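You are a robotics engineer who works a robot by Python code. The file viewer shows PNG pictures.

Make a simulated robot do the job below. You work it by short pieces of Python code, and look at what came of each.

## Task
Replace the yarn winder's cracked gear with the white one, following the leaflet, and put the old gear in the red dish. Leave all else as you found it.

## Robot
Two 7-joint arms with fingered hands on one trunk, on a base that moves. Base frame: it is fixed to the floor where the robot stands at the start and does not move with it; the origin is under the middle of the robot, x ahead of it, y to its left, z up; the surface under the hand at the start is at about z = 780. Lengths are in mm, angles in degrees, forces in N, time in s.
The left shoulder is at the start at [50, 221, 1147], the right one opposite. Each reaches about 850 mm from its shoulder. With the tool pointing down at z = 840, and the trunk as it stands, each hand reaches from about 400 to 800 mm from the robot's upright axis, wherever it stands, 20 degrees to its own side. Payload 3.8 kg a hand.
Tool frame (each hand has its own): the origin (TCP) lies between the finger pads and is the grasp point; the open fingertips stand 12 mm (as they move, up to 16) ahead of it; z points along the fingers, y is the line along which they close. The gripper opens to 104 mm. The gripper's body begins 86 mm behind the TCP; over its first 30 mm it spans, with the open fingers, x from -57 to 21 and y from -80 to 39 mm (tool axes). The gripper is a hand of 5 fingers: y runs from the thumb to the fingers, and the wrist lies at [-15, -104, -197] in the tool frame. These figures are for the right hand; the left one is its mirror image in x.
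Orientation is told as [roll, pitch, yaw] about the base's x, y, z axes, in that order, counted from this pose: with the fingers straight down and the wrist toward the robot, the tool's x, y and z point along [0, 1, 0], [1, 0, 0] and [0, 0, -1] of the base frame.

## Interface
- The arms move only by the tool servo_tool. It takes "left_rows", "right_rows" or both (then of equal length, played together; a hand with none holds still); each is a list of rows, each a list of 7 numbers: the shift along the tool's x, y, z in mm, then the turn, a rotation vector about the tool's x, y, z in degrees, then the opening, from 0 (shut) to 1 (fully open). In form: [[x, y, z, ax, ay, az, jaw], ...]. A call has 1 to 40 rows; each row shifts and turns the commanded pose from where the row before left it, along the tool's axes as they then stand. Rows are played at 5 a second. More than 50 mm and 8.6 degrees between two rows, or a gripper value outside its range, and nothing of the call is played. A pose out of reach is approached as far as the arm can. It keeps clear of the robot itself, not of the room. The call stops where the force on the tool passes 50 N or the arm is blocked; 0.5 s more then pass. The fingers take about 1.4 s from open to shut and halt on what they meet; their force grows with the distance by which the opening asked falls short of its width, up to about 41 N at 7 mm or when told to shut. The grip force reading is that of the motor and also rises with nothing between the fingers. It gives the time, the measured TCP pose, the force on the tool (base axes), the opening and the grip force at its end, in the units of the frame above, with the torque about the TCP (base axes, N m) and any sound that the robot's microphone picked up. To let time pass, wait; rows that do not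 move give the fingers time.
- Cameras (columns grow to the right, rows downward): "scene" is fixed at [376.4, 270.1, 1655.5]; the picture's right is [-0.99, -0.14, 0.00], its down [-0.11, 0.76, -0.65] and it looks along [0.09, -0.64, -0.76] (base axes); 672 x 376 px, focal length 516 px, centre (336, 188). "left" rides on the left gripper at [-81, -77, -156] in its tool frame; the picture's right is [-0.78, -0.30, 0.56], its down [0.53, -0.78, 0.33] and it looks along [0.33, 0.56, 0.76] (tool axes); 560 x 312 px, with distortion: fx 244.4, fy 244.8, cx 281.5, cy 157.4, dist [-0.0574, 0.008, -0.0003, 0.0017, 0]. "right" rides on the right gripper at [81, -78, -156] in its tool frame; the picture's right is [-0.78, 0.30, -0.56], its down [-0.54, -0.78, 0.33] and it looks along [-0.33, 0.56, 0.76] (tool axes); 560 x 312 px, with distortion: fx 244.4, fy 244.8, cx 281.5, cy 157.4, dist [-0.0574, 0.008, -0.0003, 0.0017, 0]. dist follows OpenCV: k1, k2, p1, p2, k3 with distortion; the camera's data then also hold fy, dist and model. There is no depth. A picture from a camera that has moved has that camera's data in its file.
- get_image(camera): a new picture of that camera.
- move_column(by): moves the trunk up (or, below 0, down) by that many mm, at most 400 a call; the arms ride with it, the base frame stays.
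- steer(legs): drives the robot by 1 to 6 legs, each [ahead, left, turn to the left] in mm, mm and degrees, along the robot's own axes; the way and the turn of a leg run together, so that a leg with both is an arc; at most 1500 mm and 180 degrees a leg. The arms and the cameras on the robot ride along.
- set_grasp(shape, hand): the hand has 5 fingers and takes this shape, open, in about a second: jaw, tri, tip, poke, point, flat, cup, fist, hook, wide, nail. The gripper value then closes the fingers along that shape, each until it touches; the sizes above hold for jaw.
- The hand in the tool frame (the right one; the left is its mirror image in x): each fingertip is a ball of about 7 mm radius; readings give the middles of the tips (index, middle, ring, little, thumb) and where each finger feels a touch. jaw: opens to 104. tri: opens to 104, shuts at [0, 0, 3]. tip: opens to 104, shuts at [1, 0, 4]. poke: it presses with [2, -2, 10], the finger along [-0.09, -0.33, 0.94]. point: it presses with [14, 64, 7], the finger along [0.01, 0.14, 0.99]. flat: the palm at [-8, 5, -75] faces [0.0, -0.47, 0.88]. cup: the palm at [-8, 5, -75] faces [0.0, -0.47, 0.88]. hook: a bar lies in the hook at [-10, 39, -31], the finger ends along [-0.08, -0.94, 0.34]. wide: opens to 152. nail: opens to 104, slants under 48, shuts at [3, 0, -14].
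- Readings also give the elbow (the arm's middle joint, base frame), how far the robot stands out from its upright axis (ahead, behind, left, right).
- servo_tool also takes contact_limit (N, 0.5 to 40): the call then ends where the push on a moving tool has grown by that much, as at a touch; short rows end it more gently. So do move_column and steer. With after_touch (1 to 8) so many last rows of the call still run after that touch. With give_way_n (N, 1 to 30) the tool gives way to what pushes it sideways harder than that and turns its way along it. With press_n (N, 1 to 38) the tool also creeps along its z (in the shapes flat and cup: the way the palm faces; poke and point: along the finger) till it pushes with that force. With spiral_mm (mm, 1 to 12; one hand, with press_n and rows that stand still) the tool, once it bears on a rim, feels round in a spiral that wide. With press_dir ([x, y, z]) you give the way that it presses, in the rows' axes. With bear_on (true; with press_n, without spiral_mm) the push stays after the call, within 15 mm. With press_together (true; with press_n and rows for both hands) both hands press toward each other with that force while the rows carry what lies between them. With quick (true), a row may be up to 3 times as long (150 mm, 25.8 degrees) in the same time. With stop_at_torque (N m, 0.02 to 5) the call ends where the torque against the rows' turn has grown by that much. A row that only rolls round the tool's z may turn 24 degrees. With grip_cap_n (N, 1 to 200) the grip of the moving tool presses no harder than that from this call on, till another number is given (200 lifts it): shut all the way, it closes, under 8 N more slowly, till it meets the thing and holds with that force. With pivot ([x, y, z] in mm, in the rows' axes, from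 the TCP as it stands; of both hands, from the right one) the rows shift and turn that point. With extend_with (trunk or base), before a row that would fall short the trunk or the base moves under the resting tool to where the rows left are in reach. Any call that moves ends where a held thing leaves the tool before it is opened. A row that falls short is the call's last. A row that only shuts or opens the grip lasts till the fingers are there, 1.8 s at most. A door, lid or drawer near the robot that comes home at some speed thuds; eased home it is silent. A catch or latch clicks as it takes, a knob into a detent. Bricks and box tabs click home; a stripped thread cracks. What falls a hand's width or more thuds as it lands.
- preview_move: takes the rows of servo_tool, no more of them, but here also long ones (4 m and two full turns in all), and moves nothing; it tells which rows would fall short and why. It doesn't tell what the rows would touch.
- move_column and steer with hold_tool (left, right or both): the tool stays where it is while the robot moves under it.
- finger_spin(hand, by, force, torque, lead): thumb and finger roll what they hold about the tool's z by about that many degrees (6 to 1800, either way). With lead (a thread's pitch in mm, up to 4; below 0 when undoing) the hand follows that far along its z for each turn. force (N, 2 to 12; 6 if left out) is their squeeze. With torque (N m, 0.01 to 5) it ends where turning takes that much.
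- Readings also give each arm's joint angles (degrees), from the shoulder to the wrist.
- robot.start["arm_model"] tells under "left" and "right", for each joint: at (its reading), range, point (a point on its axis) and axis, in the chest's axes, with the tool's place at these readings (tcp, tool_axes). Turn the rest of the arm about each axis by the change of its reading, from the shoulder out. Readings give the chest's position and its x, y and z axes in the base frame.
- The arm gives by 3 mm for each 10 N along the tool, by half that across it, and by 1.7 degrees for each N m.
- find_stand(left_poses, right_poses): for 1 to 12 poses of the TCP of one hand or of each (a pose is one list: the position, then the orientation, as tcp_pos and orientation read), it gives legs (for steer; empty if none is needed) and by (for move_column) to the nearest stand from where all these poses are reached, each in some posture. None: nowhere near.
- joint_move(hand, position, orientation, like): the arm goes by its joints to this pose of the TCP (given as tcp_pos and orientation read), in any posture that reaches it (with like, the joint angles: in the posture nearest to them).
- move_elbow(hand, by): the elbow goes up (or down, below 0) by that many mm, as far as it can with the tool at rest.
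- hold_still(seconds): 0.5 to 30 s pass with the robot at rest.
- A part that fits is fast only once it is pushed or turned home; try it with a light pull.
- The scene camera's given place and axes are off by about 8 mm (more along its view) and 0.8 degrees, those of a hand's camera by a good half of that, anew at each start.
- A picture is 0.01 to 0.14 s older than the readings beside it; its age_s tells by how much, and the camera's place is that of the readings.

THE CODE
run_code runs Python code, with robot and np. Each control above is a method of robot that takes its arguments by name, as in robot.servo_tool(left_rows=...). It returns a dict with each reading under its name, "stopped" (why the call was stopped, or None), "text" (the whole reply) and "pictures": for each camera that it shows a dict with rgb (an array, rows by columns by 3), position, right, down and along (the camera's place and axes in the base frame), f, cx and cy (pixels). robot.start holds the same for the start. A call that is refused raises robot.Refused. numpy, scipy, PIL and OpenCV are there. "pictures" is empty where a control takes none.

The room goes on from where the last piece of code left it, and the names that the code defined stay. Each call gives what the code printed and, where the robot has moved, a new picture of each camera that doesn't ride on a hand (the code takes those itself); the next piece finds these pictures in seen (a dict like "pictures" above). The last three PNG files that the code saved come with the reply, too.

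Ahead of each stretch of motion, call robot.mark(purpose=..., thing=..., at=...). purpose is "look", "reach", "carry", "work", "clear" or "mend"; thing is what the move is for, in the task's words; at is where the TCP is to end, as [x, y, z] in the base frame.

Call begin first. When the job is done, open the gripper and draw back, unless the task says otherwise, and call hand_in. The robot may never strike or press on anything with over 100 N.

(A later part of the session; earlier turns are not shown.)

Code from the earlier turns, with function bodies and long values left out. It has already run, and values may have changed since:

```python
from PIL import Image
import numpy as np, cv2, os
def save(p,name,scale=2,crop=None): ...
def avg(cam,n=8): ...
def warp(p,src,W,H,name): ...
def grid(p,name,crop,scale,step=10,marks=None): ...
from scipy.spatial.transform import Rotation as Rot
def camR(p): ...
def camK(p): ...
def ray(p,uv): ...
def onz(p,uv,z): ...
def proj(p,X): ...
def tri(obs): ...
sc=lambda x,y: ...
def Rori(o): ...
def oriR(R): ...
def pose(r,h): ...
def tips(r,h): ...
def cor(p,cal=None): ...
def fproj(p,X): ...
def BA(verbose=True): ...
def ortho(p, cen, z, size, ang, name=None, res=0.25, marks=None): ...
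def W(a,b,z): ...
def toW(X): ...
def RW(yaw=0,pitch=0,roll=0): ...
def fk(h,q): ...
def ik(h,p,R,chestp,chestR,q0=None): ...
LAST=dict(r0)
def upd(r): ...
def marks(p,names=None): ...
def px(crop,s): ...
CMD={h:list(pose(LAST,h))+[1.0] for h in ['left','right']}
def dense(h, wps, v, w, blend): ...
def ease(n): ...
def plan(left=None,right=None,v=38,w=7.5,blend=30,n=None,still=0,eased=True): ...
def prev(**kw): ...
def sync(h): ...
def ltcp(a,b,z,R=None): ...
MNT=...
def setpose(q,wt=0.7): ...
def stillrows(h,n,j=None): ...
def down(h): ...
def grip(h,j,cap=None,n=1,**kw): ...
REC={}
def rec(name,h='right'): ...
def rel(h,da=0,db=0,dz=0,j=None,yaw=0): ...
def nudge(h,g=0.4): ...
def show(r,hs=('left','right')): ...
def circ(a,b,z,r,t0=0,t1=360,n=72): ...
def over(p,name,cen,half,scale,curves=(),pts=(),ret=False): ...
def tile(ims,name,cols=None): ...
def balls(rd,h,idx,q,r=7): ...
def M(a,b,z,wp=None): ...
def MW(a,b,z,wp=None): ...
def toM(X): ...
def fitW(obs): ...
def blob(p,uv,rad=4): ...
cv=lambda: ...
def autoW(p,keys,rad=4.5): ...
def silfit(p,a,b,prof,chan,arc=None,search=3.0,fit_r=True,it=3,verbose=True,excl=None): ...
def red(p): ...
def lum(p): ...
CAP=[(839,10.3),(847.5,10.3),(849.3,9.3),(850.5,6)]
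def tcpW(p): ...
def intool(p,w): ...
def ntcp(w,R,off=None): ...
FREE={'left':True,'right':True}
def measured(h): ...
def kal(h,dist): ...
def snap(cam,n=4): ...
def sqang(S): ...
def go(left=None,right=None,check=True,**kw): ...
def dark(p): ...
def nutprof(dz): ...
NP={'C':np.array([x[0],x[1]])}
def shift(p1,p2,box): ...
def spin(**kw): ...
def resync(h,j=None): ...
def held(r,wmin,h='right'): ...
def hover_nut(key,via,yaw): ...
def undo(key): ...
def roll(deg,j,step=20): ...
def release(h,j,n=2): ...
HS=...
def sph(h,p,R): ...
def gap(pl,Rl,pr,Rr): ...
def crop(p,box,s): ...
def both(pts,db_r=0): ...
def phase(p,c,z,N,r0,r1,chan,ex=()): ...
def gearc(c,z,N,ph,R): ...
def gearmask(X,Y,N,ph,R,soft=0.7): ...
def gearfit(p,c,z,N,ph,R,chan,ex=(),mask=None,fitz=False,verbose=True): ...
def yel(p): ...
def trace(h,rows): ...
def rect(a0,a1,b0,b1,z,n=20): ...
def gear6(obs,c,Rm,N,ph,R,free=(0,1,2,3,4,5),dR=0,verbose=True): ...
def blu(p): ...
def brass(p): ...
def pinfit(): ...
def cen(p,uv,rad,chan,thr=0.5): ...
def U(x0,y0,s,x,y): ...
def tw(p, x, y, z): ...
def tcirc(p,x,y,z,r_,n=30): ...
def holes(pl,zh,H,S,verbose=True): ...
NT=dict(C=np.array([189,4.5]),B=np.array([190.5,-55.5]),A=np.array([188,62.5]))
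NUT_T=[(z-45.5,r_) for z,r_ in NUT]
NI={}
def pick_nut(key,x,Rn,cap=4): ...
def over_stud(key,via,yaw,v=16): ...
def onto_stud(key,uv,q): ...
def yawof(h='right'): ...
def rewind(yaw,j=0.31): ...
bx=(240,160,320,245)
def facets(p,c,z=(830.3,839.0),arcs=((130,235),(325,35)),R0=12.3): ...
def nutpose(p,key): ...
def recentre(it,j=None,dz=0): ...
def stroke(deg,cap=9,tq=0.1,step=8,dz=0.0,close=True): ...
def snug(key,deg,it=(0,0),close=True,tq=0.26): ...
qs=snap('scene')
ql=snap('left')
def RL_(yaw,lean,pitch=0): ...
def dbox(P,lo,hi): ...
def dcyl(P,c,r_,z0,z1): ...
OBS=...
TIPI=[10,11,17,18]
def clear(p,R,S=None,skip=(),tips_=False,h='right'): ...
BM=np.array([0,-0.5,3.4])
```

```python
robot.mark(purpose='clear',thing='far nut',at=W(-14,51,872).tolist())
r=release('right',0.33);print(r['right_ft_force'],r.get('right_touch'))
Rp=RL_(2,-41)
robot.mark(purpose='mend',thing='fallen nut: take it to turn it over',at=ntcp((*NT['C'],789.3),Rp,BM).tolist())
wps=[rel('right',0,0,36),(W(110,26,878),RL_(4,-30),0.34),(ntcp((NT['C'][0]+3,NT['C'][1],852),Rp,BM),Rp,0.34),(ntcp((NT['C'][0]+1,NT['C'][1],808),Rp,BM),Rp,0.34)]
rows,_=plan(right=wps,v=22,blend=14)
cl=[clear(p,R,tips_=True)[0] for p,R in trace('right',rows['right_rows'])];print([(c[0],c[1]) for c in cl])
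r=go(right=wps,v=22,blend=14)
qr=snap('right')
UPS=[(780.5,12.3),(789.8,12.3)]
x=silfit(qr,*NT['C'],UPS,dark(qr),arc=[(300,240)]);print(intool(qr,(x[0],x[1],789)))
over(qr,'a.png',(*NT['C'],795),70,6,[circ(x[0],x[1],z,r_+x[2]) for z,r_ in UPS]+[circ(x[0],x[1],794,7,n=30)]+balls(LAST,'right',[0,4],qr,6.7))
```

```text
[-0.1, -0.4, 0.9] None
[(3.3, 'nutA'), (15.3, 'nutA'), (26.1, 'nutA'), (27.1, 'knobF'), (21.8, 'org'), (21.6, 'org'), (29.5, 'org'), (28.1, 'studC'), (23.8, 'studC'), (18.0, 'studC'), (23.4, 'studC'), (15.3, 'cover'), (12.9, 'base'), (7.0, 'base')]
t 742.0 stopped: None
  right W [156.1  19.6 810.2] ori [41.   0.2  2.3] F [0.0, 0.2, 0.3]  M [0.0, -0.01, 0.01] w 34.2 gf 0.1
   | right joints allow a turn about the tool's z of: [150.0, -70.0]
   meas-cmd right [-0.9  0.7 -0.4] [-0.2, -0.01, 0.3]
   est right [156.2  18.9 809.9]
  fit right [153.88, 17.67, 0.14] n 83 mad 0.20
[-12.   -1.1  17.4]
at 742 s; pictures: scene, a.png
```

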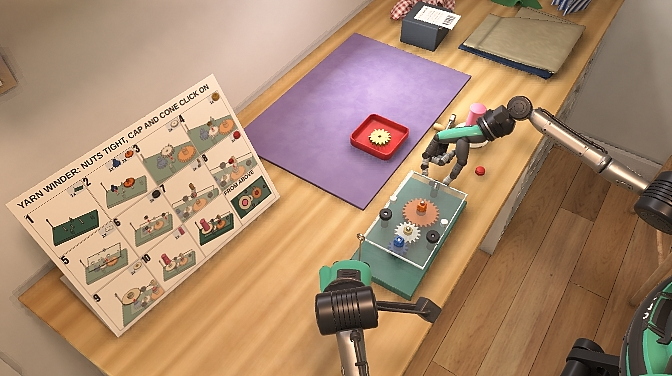

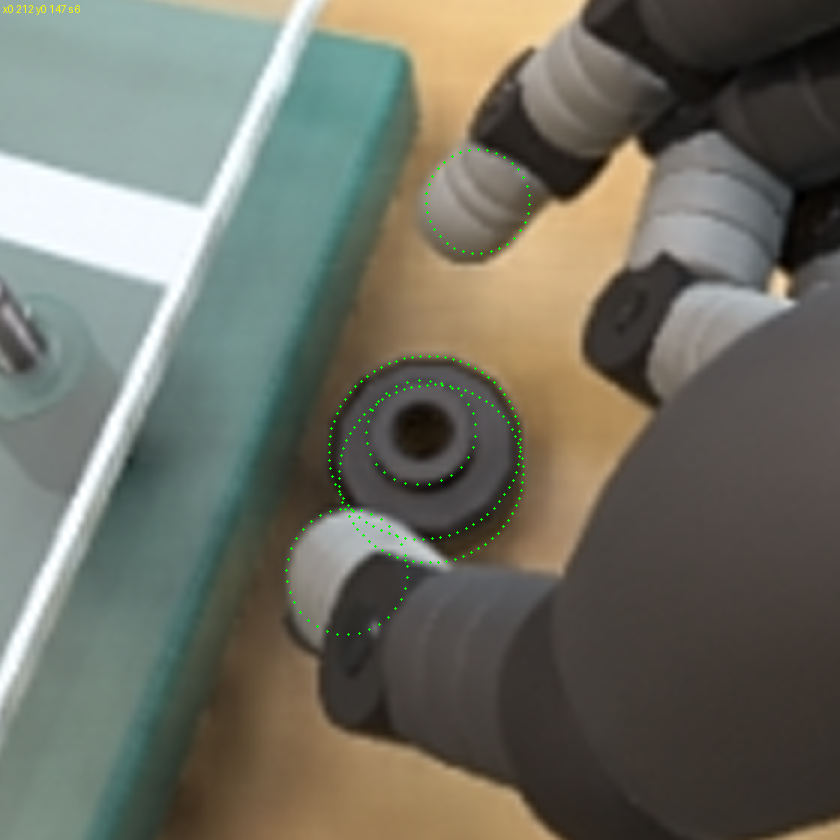

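```python
NT['C']=x[:2].copy()
tg=ntcp((x[0],x[1],787.0),Rp,BM)
r=go(right=[(tg+[0,0,9],Rp,0.34),(tg,Rp,0.34)],v=5,blend=3,contact_limit=2.2)
print([toW(t) for t in tips(LAST,'right')[[0,4]]])
FREE['right']=False;qr=snap('right')
x=silfit(qr,*NT['C'],UPS,dark(qr),arc=[(300,60),(150,240)]);print(intool(qr,(x[0],x[1],789)))
over(qr,'a.png',(*NT['C'],790),50,8,[circ(x[0],x[1],z,r_+x[2]) for z,r_ in UPS]+[circ(x[0],x[1],794,7,n=30)]+balls(LAST,'right',[0,4],qr,6.7))
```

```text
t 744.0 stopped: stopped in row 6 (right hand): the force on the tool changed by as much as was asked; the commanded pose now lies on the row's line, as far along as the tool got
  right W [156.5  18.4 791.5] ori [40.9  0.1  1.8] F [0.4, -0.1, 1.6]  M [0.02, 0.02, -0.04] w 34.7 gf 0.1
   | right_touch: [[-5.4, 26.2, 11.4], -, -, -, [-6.2, -27.2, 10.7]]
   | right joints allow a turn about the tool's z of: [150.0, -70.0]
   meas-cmd right [ 0.4  0.2 -0. ] [-0.1, -0.1, -0.2]
[array([153.9,  43.7, 788.2]), array([154.8,  -6.5, 789.2])]
  fit right [153.26, 17.7, 0.16] n 70 mad 0.19
[ 0.  -0.3  4.2]
at 744 s; pictures: scene, a.png
```

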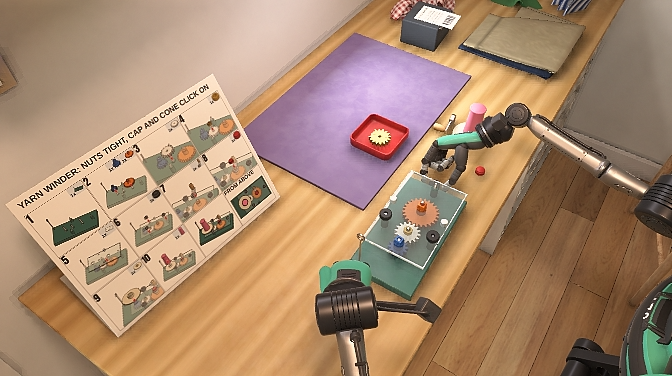

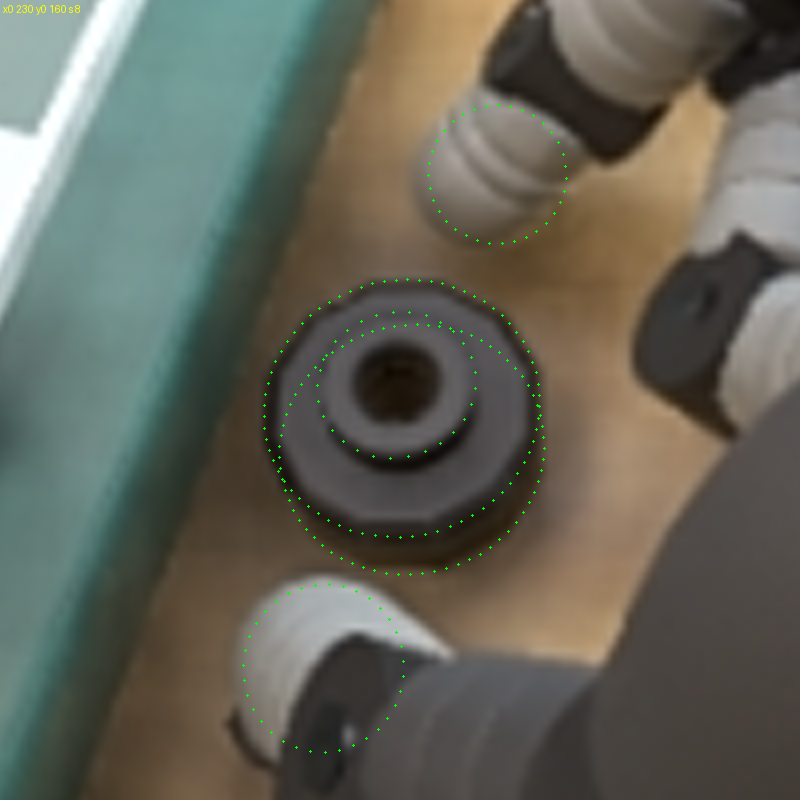

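```python
r=grip('right',0.0,cap=4)
e0=rec('ups_t')
robot.mark(purpose='mend',thing='fallen nut: turn it over',at=ntcp((208,-20,792),RL_(88,70),BM).tolist())
r=go(right=[rel('right',1,0,7),rel('right',8,0,12)],v=5,blend=3);held(r,15)
e1=rec('ups_up');print(r['right_fingertips'][0],r['right_fingertips'][4])
tile([crop(e0['pic'],bx,8),crop(e1['pic'],bx,8)],'a.png')
```

```text
t 744.7 stopped: None
  right W [156.6  18.5 791.3] ori [40.9  0.2  1.8] F [0.6, -0.2, 1.7] [0.17, -0.01, 0.99] M [0.04, -0.01, 0.03] w 23.9 gf 1.2
   | right_touch: [[-2.0, 16.0, 7.0], -, -, -, [-1.2, -17.6, 7.6]]
   | right joints allow a turn about the tool's z of: [150.0, -70.0]
   tips [[0.1, 17.7, 4.0], [-9.0, -4.1, -47.2], [-24.8, -6.9, -54.9], [-35.4, -9.9, -62.3], [1.0, -20.8, 2.3]]
t 746.0 stopped: None
  right W [165.4  17.4 804.3] ori [40.9  0.2  1.8] F [0.2, -0.7, 0.4]  M [0.01, -0.01, 0.04] w 22.4 gf 3.3
   | right_touch: [[0.0, 11.4, 3.7], -, -, -, [0.4, -14.6, 3.9]]
   | right joints allow a turn about the tool's z of: [150.0, -70.0]
   meas-cmd right [ 1.3 -0.8  0.8] [-0.2, -0.11, -0.2]
   est right [164.7  17.9 803.8]
[0.3, 17.8, 4.1] [-0.1, -20.1, 3.0]
at 746 s; pictures: scene, a.png
```

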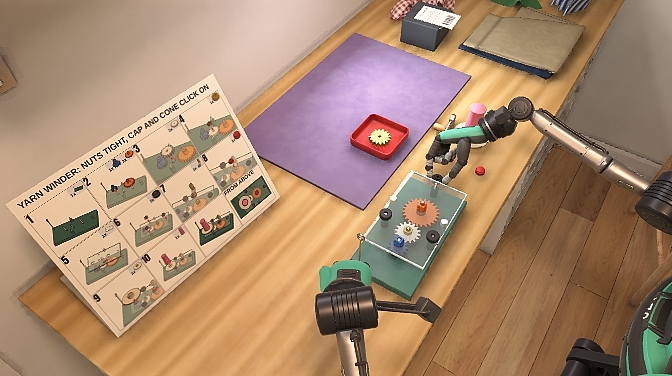

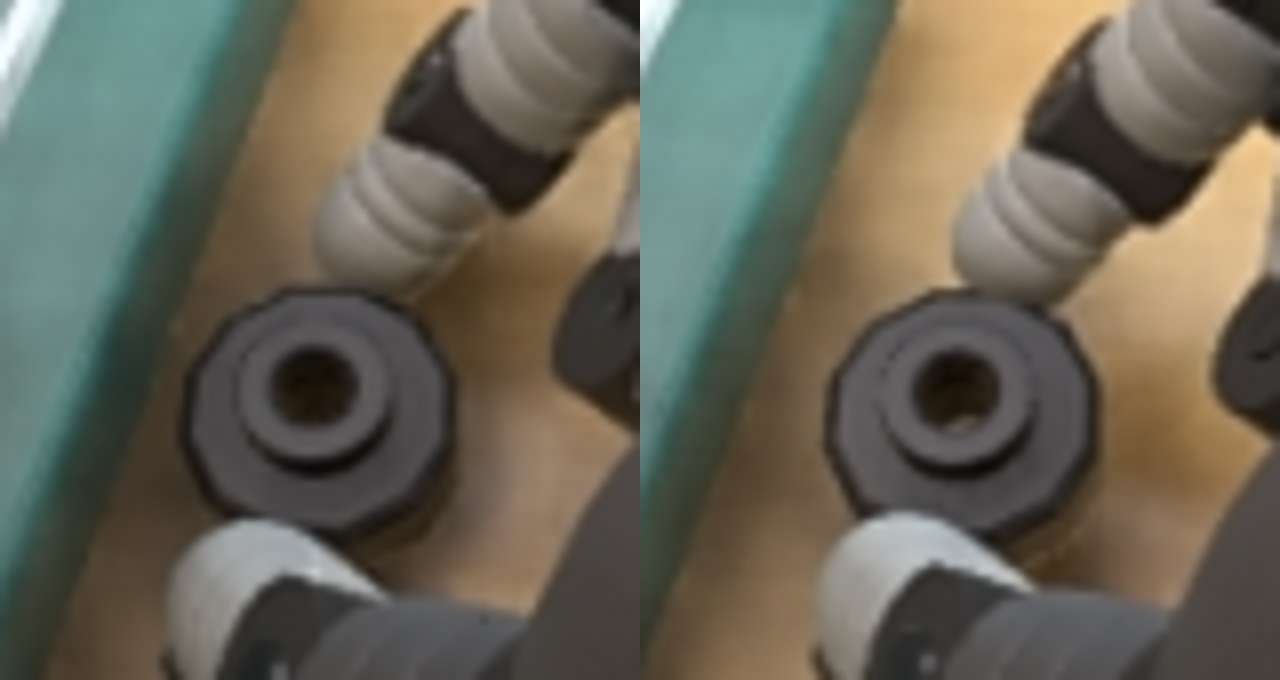

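```python
BMn=np.array([0.1,-1.2,3.6])
way=[((188,6,803),24,-18),((203,-8,803),58,14),((208,-17,803),82,46),((208,-20,800),88,70)]
wps=[(ntcp(c,RL_(y,l),BMn),RL_(y,l),None) for c,y,l in way]
rows,_=plan(right=wps,v=10,w=5,blend=6)
cl=[clear(p,R)[0] for p,R in trace('right',rows['right_rows'])];print([(c[0],c[1]) for c in cl])
prev(right=wps,v=10,w=5,blend=6)
cp=np.array(LAST['chest position']);cR=np.array(LAST['chest axes']).T
q0=np.array(LAST['right_joint angles'])
for p,R,_ in wps:
    q0,e,m,el=ik('right',p,R,cp,cR,q0);print(np.round(q0),round(e,1),round(m),np.round(toW(el)))
```

```text
[(18.3, 'table'), (21.7, 'table'), (26.1, 'table'), (30.4, 'table'), (34.5, 'table'), (36.5, 'cover'), (35.9, 'cover'), (34.4, 'cover'), (32.4, 'cover'), (30.3, 'cover'), (28.4, 'cover'), (26.5, 'cover'), (24.7, 'cover'), (23.0, 'cover'), (21.4, 'cover'), (20.0, 'cover'), (18.7, 'cover'), (18.0, 'cover'), (17.4, 'cover'), (16.9, 'cover'), (16.6, 'cover'), (16.5, 'cover'), (16.7, 'cover'), (17.3, 'cover'), (18.2, 'cover'), (18.6, 'cover'), (18.0, 'base'), (16.1, 'base'), (14.4, 'base'), (12.3, 'cap'), (11.0, 'cap')]
31 rows: every row is in reach
right fingertips at the last pose, as now bent (base frame): [[218.0, -534.0, 800.0], [164.0, -530.0, 828.0], [161.0, -531.0, 845.0], [159.0, -531.0, 858.0], [200.0, -566.0, 800.0]]
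[ 39.  55. -33.  85.  87. -59. -16.] 0.0 56 [[  20.   89.  162.]
 [-473. -479. -459.]
 [-485.   48. 1103.]]
[ 34.  62. -34.  98.  82. -53. -51.] 0.0 46 [[  20.   89.  167.]
 [-473. -479. -467.]
 [-494.   47. 1110.]]
[   1.   49.    1.  106.   84.  -48. -105.] 0.0 38 [[  20.   89.  154.]
 [-473. -479. -492.]
 [-510.   69. 1089.]]
[  -5.   22.   17.  102.   92.  -56. -150.] 0.0 22 [[  20.   89.  120.]
 [-473. -479. -499.]
 [-503.  103. 1068.]]
at 746 s; pictures: scene
```

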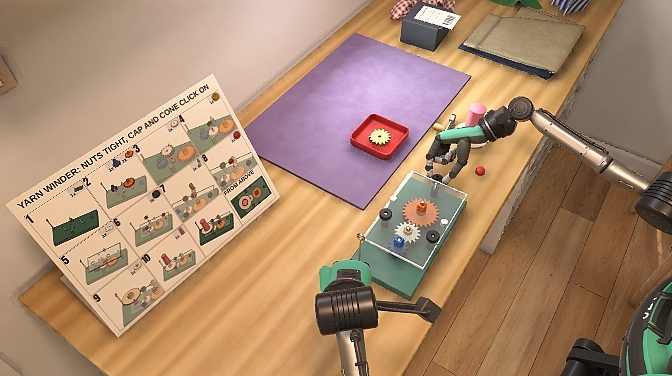

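```python
r=go(right=wps,v=10,w=5,blend=6,contact_limit=5)
e2=rec('ups_sw');print(r['right_fingertips'][0],r['right_fingertips'][4],r['right_joint angles'],toW(r['right_elbow']))
tile([crop(e1['pic'],bx,8),crop(e2['pic'],bx,8)],'a.png')
Image.fromarray(e2['pic']['rgb']).resize((1400,780),Image.BICUBIC).save('b.png')
crop(snap('scene'),(390,110,560,260),6).save('c.png')
```

```text
t 752.6 stopped: None
  right W [206.4 -22.8 801. ] ori [-70.   -0.2  87.9] F [-0.5, 0.2, 0.0]  M [0.0, 0.02, 0.03] w 22.4 gf 3.6
   | right_touch: [[-0.8, 12.2, 2.1], -, -, -, [1.3, -12.7, 3.2]]
   | right joints allow a turn about the tool's z of: [90.0, -220.0]
   meas-cmd right [-0.3  0.5 -0.3] [0.01, 0.2, -0.1]
   est right [206.2 -22.7 800.8]
[0.3, 17.8, 4.1] [0.8, -19.6, 2.8] [-7.4, 32.6, 10.8, 102.4, 101.4, -46.3, -150.9] [ 246.6 -531.5  901.5]
at 753 s; pictures: scene, a.png, b.png, c.png
```

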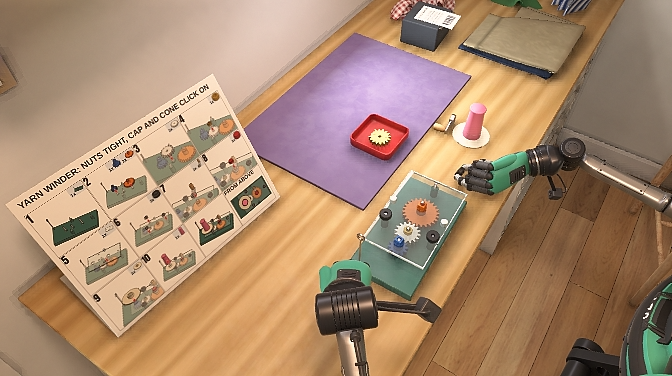

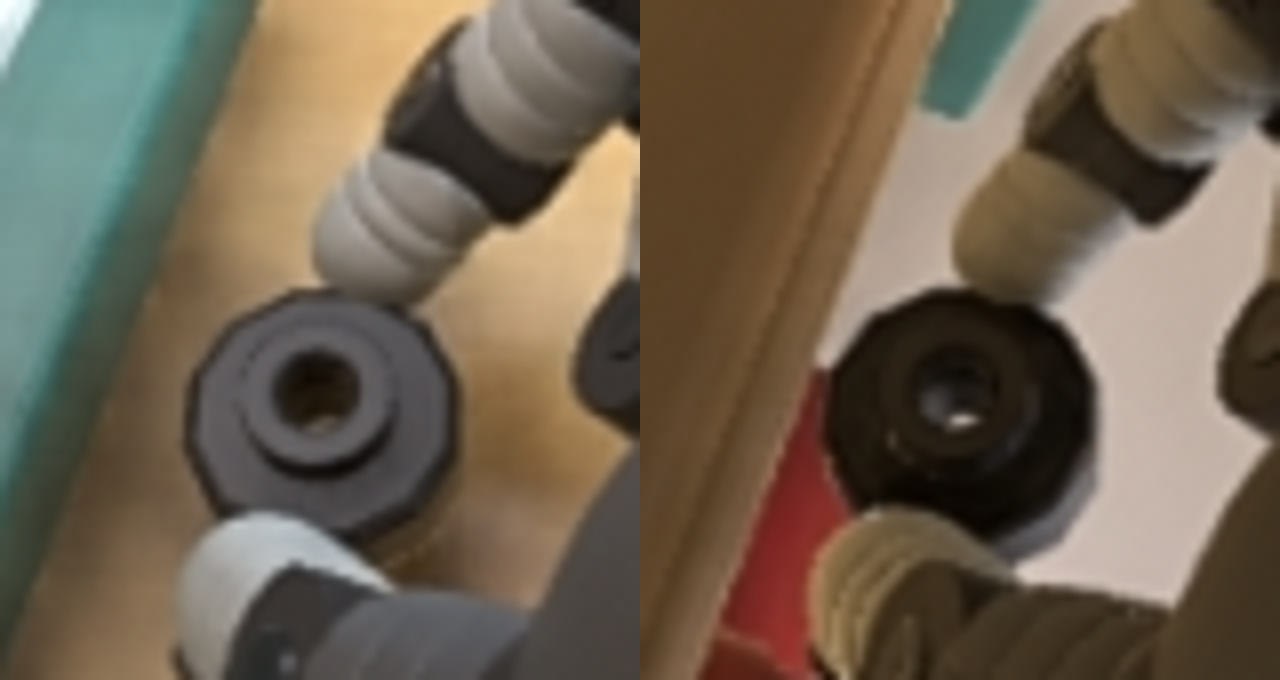

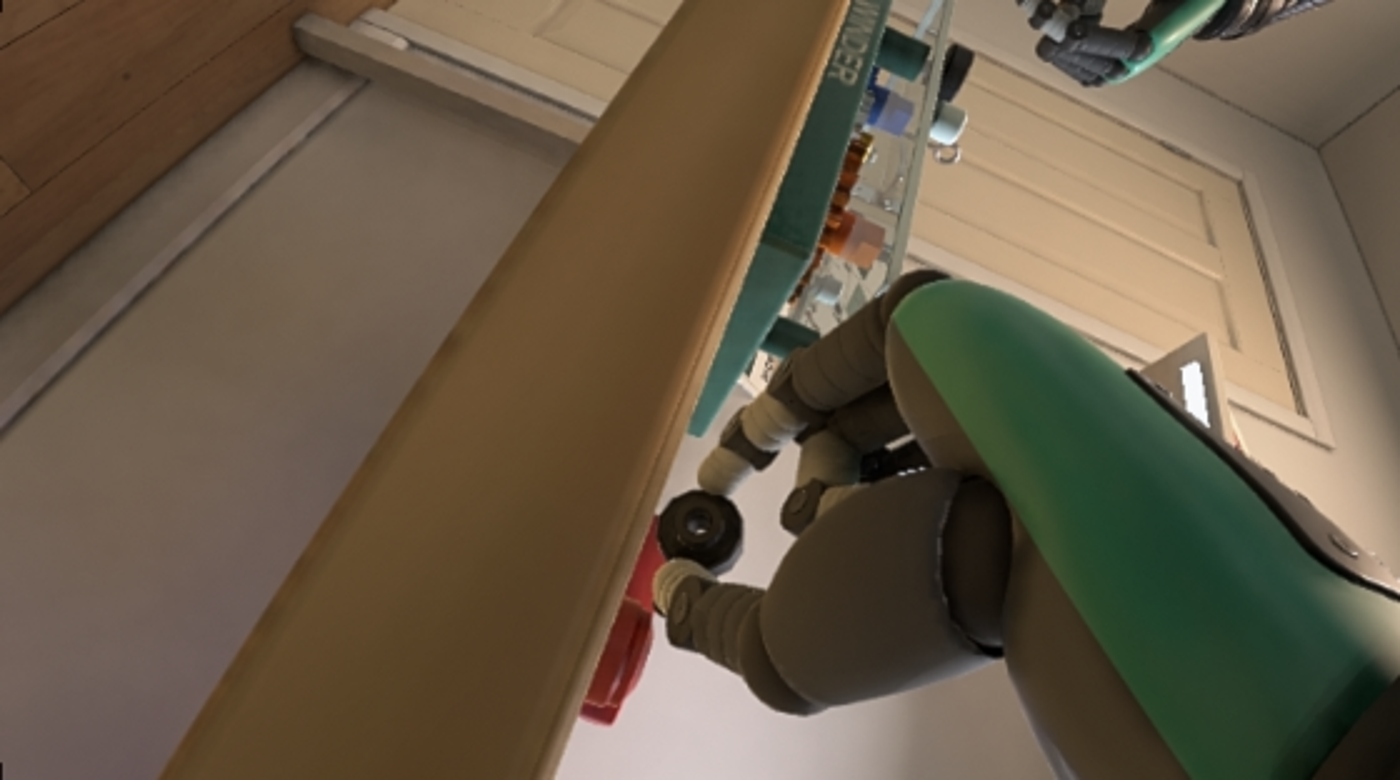

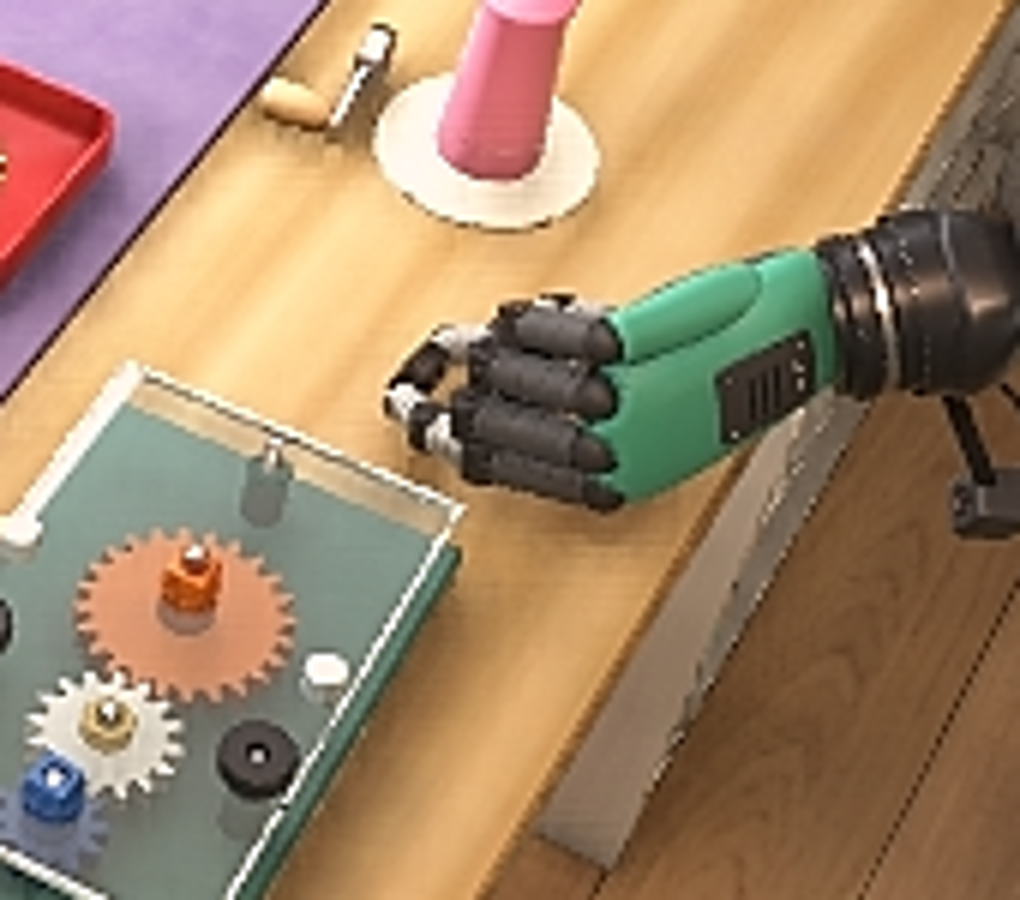

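```python
Rq=RL_(88,75)
print(clear(ntcp((208,-19,791),Rq,BMn),Rq))
r=go(right=[(ntcp((208,-19,796),Rq,BMn),Rq,None),(ntcp((208,-19.5,790.3),Rq,BMn),Rq,None)],v=2.2,w=2,blend=1,eased=False,contact_limit=2.2)
print([toW(t) for t in tips(LAST,'right')[[0,4]]])
e3=rec('ups_dn')
tile([crop(e2['pic'],(220,140,340,260),5.3),crop(e3['pic'],(220,140,340,260),5.3)],'a.png')
crop(snap('scene'),(440,140,520,210),12).save('c.png')
```

```text
[(0.7, 'cap', [3.0, -38.0, -50.0]), (5.6, 'table', [3.0, -38.0, -50.0]), (10.6, 'base', [4.0, 42.0, -32.0])]
t 754.1 stopped: None
  right W [205.7 -22.7 792.7] ori [-75.3   0.3  88.1] F [0.1, 1.0, 1.7]  M [-0.02, -0.01, 0.02] w 22.0 gf 2.8
   | right_touch: [[-0.6, 11.3, 3.2], -, -, -, [2.0, -14.0, 3.8]]
   | right joints allow a turn about the tool's z of: [90.0, -230.0]
   meas-cmd right [-1.   0.2  1.4] [0.29, -0.31, 0.1]
   est right [206.  -22.9 792. ]
[array([188. , -18.2, 791.3]), array([225.8, -20.4, 792.8])]
at 754 s; pictures: scene, a.png, c.png
```

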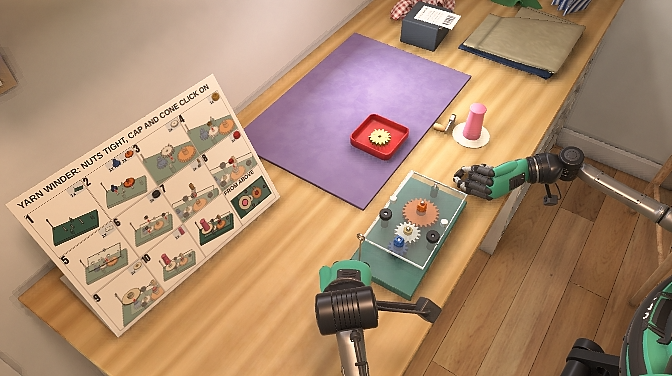

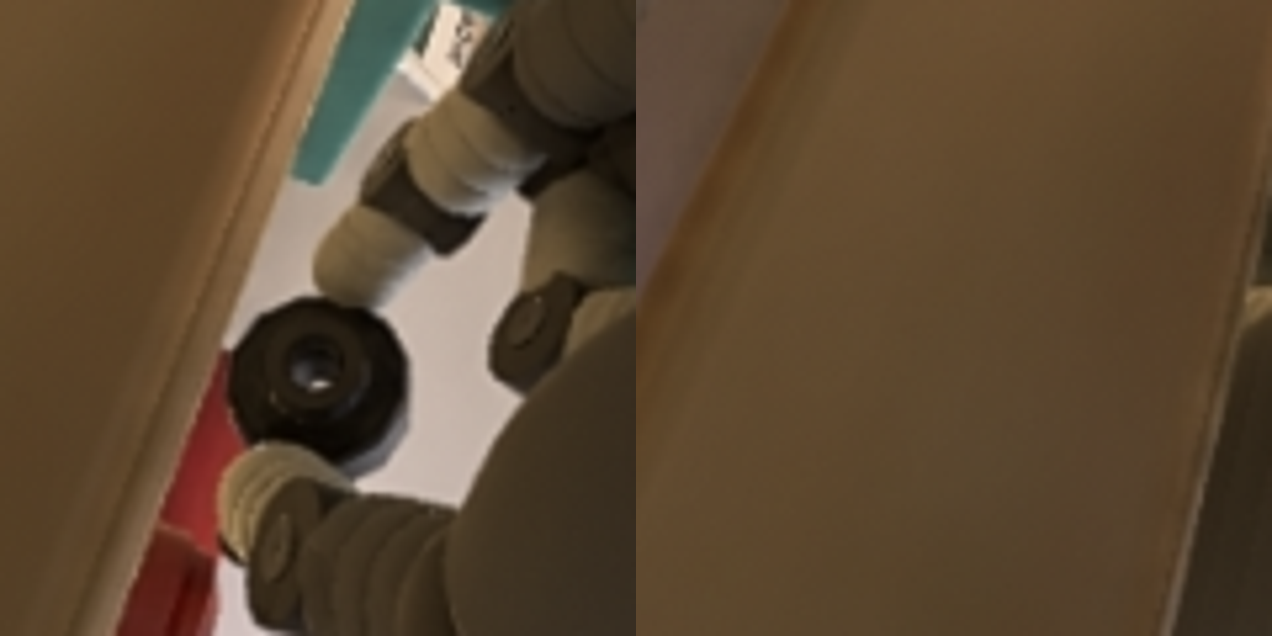

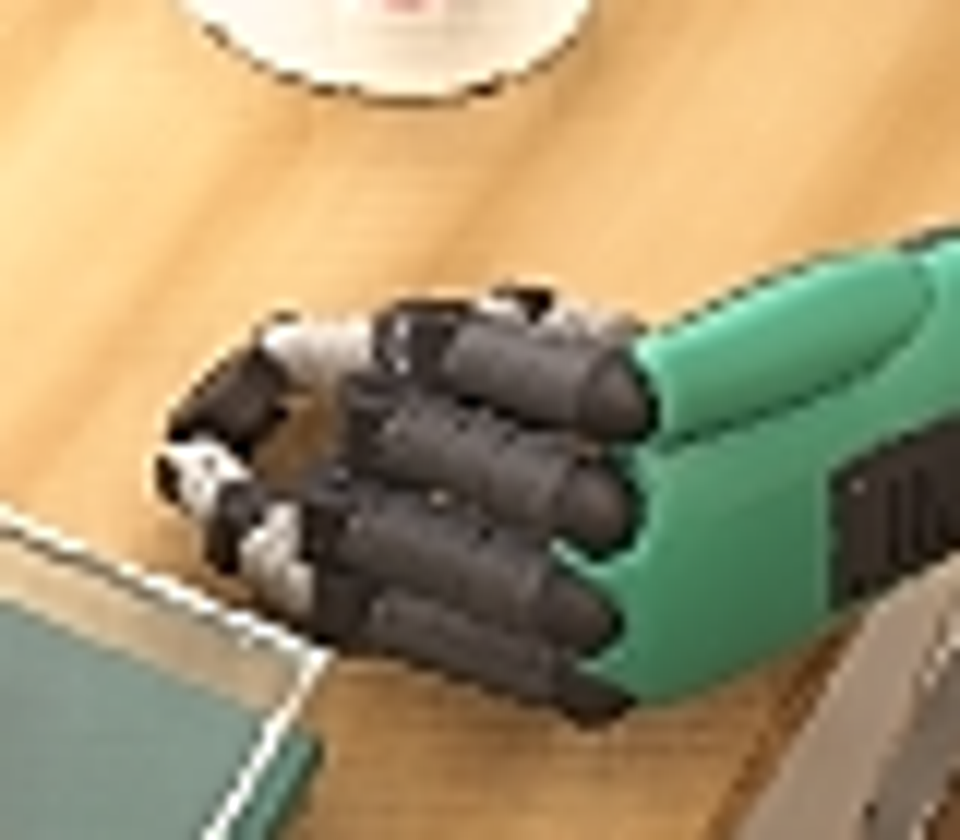

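```python
r=release('right',0.33,n=3);print(r.get('heard'),r['right_ft_force'],r.get('right_touch'))
a1=crop(snap('scene'),(440,140,520,210),7)
Rn=RW(80)
wps=[(ntcp((208,-20,812),RL_(88,66),BM),RL_(88,66),0.33),(ntcp((208,-22,826),RL_(85,35),BM),RL_(85,35),0.34),(ntcp((208,-25,826),Rn,BM),Rn,0.34)]
r=go(right=wps,v=10,w=7,blend=6)
qr=snap('right');qs=snap('scene')
tile([a1,crop(qs,(440,140,520,210),7)],'a.png')
over(qr,'b.png',(208,-25,790),90,5)
```

```text
None [-1.0, -0.6, -0.2] None
t 759.0 stopped: None
  right W [209.3 -24.6 830.2] ori [-0.2  0.1 80.2] F [0.6, -0.4, 0.3]  M [-0.04, -0.02, -0.04] w 34.1 gf 0.0
   | right joints allow a turn about the tool's z of: [150.0, -110.0]
   meas-cmd right [1.8 0.3 0.8] [0.18, -0.13, 0.2]
   est right [208.6 -25.5 829.9]
at 759 s; pictures: scene, a.png, b.png
```

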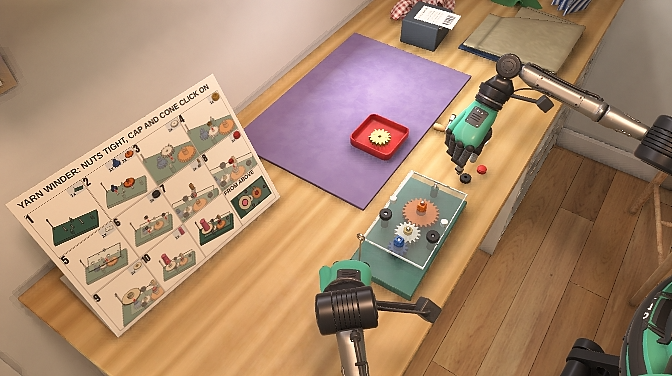

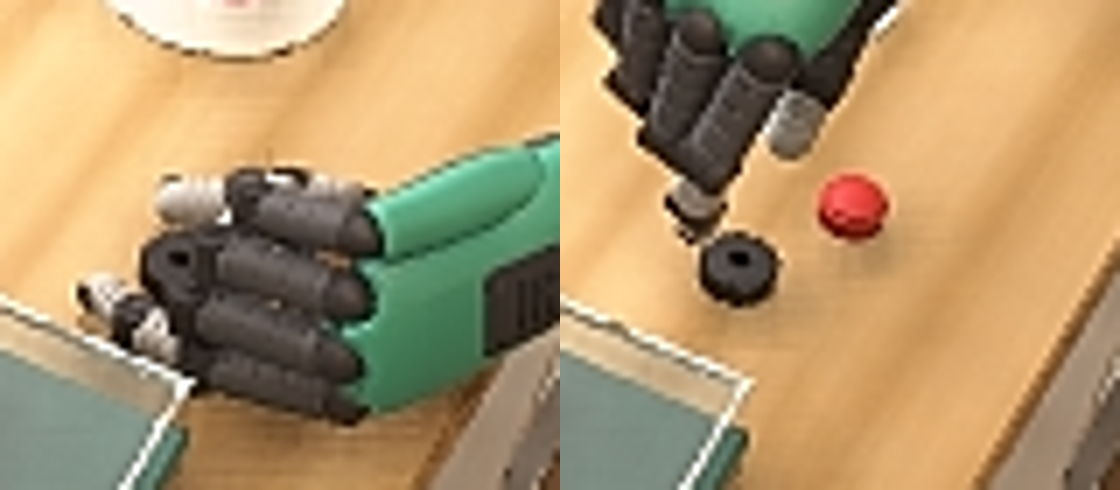

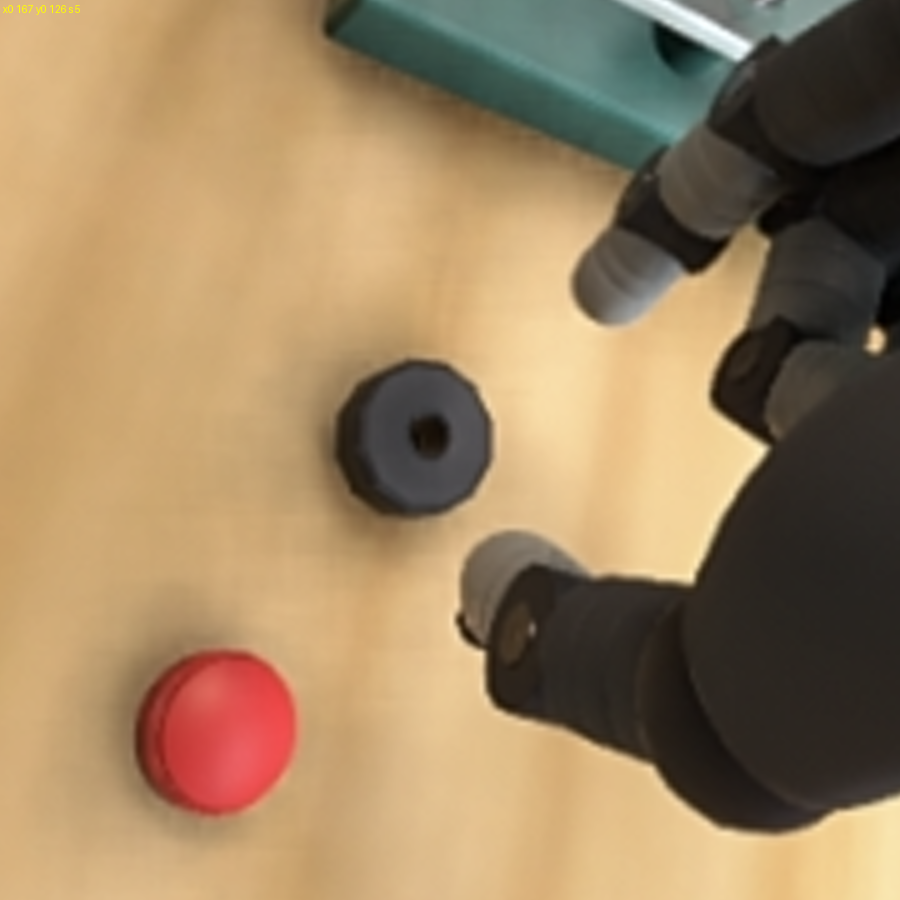

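```python
c=toW(onz(cor(qr),U(167,126,5,415,438),789))
x=silfit(qr,c[0],c[1],NUT_T,dark(qr));NT['C']=x[:2].copy()
print(CAP)
CAP_T=[(z-839+780.5,r_) for z,r_ in CAP]
c=toW(onz(cor(qr),U(167,126,5,217,732),786));xc=silfit(qr,c[0],c[1],CAP_T,red(qr));CAPW=xc[:2].copy()
robot.mark(purpose='reach',thing='third nut',at=ntcp((x[0],x[1],789.3),Rn,BM).tolist())
r=go(right=[(ntcp((x[0],x[1],806),Rn,BM),Rn,0.34)],v=9,quiet=True)
qr=snap('right');x=silfit(qr,*NT['C'],NUT_T,dark(qr),arc=[(120,60)])
REC['nutC_up0']=REC['nutC_up']
pick_nut('C',x,Rn)
```

```text
fit right [207.4, -32.06, 0.02] n 122 mad 0.12
[(839, 10.3), (847.5, 10.3), (849.3, 9.3), (850.5, 6)]
  fit right [256.42, -50.63, 0.18] n 122 mad 0.10
  fit right [206.94, -32.38, -0.08] n 104 mad 0.19
t 761.9 stopped: stopped in row 4 (right hand): the force on the tool changed by as much as was asked; the commanded pose now lies on the row's line, as far along as the tool got
  right W [207.2 -31.6 792.9] ori [-0.1  0.  80.2] F [-0.7, 0.2, 0.4]  M [0.05, 0.0, -0.02] w 34.5 gf 0.1
   | right_touch: [[3.4, 27.3, 13.4], -, -, -, -]
   | right joints allow a turn about the tool's z of: [290.0, -110.0]
   meas-cmd right [ 0.7  0.7 -0. ] [0.1, -0.02, 0.2]
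t 763.0 stopped: None
  right W [207.1 -31.4 793.2] ori [-0.1  0.  80.2] F [0.2, 0.2, 0.9] [0.14, 0.36, 0.83] M [0.04, -0.04, -0.04] w 17.9 gf 3.8
   | right_touch: [[0.4, 13.0, 6.5], -, -, -, [0.4, -12.9, 3.2]]
   | right joints allow a turn about the tool's z of: [290.0, -110.0]
   tips [[0.0, 16.7, 3.4], [-7.7, -4.2, -50.8], [-25.1, -7.4, -58.3], [-35.4, -8.1, -64.1], [0.1, -20.0, 2.6]]
t 764.2 stopped: None
  right W [207.5 -30.  808.7] ori [-0.1  0.1 80.2] F [0.7, -0.8, -0.7]  M [-0.01, -0.04, -0.02] w 18.7 gf 4.1
   | right_touch: [[-0.3, 11.3, 3.7], -, -, -, [0.4, -14.9, 2.7]]
   | right joints allow a turn about the tool's z of: [160.0, -110.0]
   meas-cmd right [ 1.1  2.3 -0.2] [0.08, -0.12, 0.2]
   est right [206.8 -31.1 808.6]
  fit right [208.31, -31.51, 0.0] n 68 mad 0.21
nut bottom in tool [ 0.2 -1.6 12.5] [0.0, 16.7, 3.4] [0.1, -20.0, 2.6]
at 764 s; pictures: scene, a.png
```

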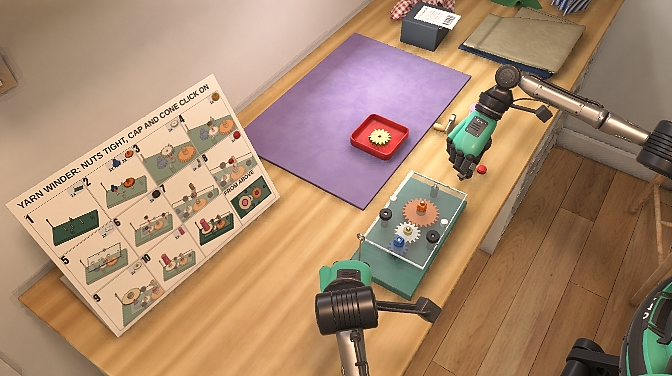

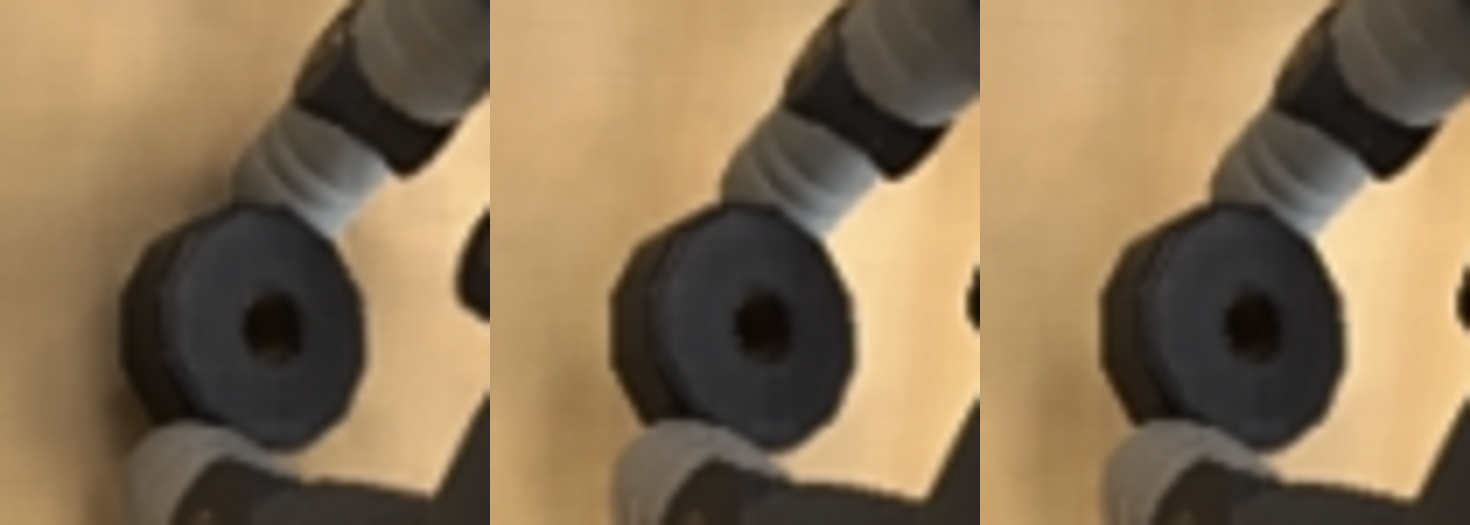

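```python
qr=over_stud('C',[(W(196,-26,856),Rn,None),(W(145,-8,870),Rn,None)],80,v=14)
```

```text
t 766.9 stopped: None
  right W [113.9   4.  871.2] ori [ 0.  -0.1 79.8] F [0.3, -0.2, 0.5]  M [0.06, 0.0, -0.01] w 16.8 gf 3.8
   | right_touch: [[0.9, 11.6, 4.5], -, -, -, [1.3, -14.2, 2.9]]
   | right joints allow a turn about the tool's z of: [140.0, -120.0]
   meas-cmd right [1.8 0.9 0.7] [0.02, 0.1, -0.2]
   est right [112.6   3.3 870.6]
Traceback (most recent call last):
  File "code153", line 1, in <module>
    qr=over_stud('C',[(W(196,-26,856),Rn,None),(W(145,-8,870),Rn,None)],80,v=14)
  File "code124", line 4, in over_stud
    r=go(right=via+[(ntcp((c[0],c[1],858),R,NI[key]),R,None)],v=v,w=4,blend=16);held(r,17)
                                                                                ~~~~^^^^^^
  File "code55", line 6, in held
    if r.get('stopped') and 'left the tool' in r['stopped'] or r[h+'_gripper_width']<wmin: raise RuntimeError('lost')
                                                                                           ^^^^^^^^^^^^^^^^^^^^^^^^^^
RuntimeError: lost
at 767 s; pictures: scene
```

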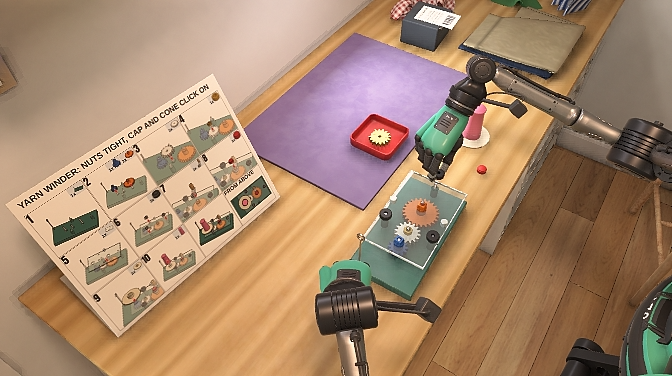

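```python
key='C';c=NP[key];q=qr=snap('right')
t,Rt=tcpW(q);b=toW(t+Rt@NI[key]);prof=[(b[2]+4,12.3),(b[2]+13.3,12.3)]
y=silfit(q,b[0],b[1],prof,dark(q),arc=[(130,240),(320,30)],fit_r=False)
NI[key]=intool(q,(y[0],y[1],b[2]));print('nut bottom in tool',NI[key],LAST['right_fingertips'])
over(q,'a.png',(c[0],c[1],845),45,10,[circ(y[0],y[1],z,r_) for z,r_ in prof]+[circ(c[0],c[1],838,2.5,n=16),circ(c[0],c[1],821.5,8,n=30),circ(c[0],c[1],798.5,8,n=30)])
```

```text
fit right [114.03, 2.16, 0.0] n 64 mad 0.20
nut bottom in tool [ 0.9 -1.6 12.5] [[0.0, 16.7, 3.4], [-8.1, -4.5, -55.1], [-25.3, -6.2, -61.8], [-37.9, -5.9, -67.4], [1.3, -20.4, 2.7]]
at 767 s; pictures: a.png
```

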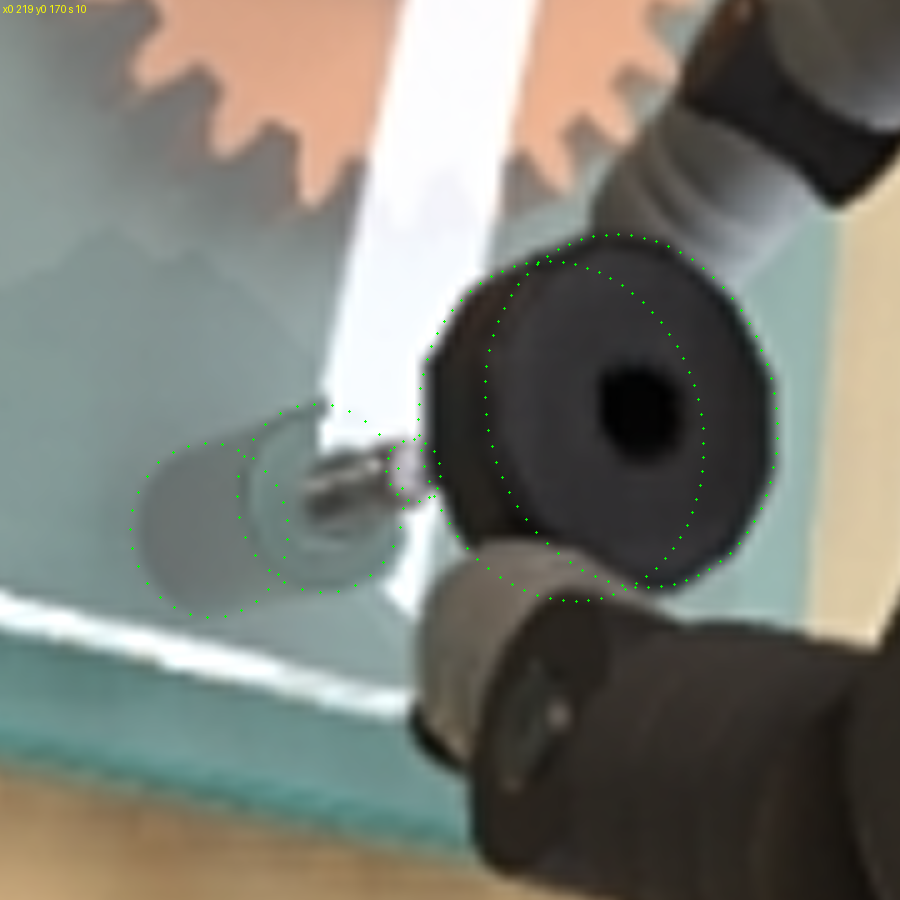

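```python
q2=onto_stud('C',U(219,170,10,412,471),qr)
```

```text
stud [113.7   2.5 838. ] shift [-0.4  0.3]
t 770.1 stopped: stopped in row 7 (right hand): the force on the tool changed by as much as was asked; the commanded pose now lies on the row's line, as far along as the tool got
  right W [112.1   3.7 842.6] ori [ 0.  -0.1 79.8] F [-1.2, -0.6, 1.1]  M [-0.03, 0.02, -0.01] w 16.6 gf 4.0
   | right_touch: [[0.2, 10.9, 4.6], -, -, -, [0.2, -13.6, 2.7]]
   | right joints allow a turn about the tool's z of: [140.0, -120.0]
   meas-cmd right [-0.1  0.1 -0. ] [0.06, 0.05, -0.07]
nut bottom z 830.4836083235281 [0.4, 16.4, 5.4] [1.5, -20.3, 2.1]
at 770 s; pictures: scene, a.png
```

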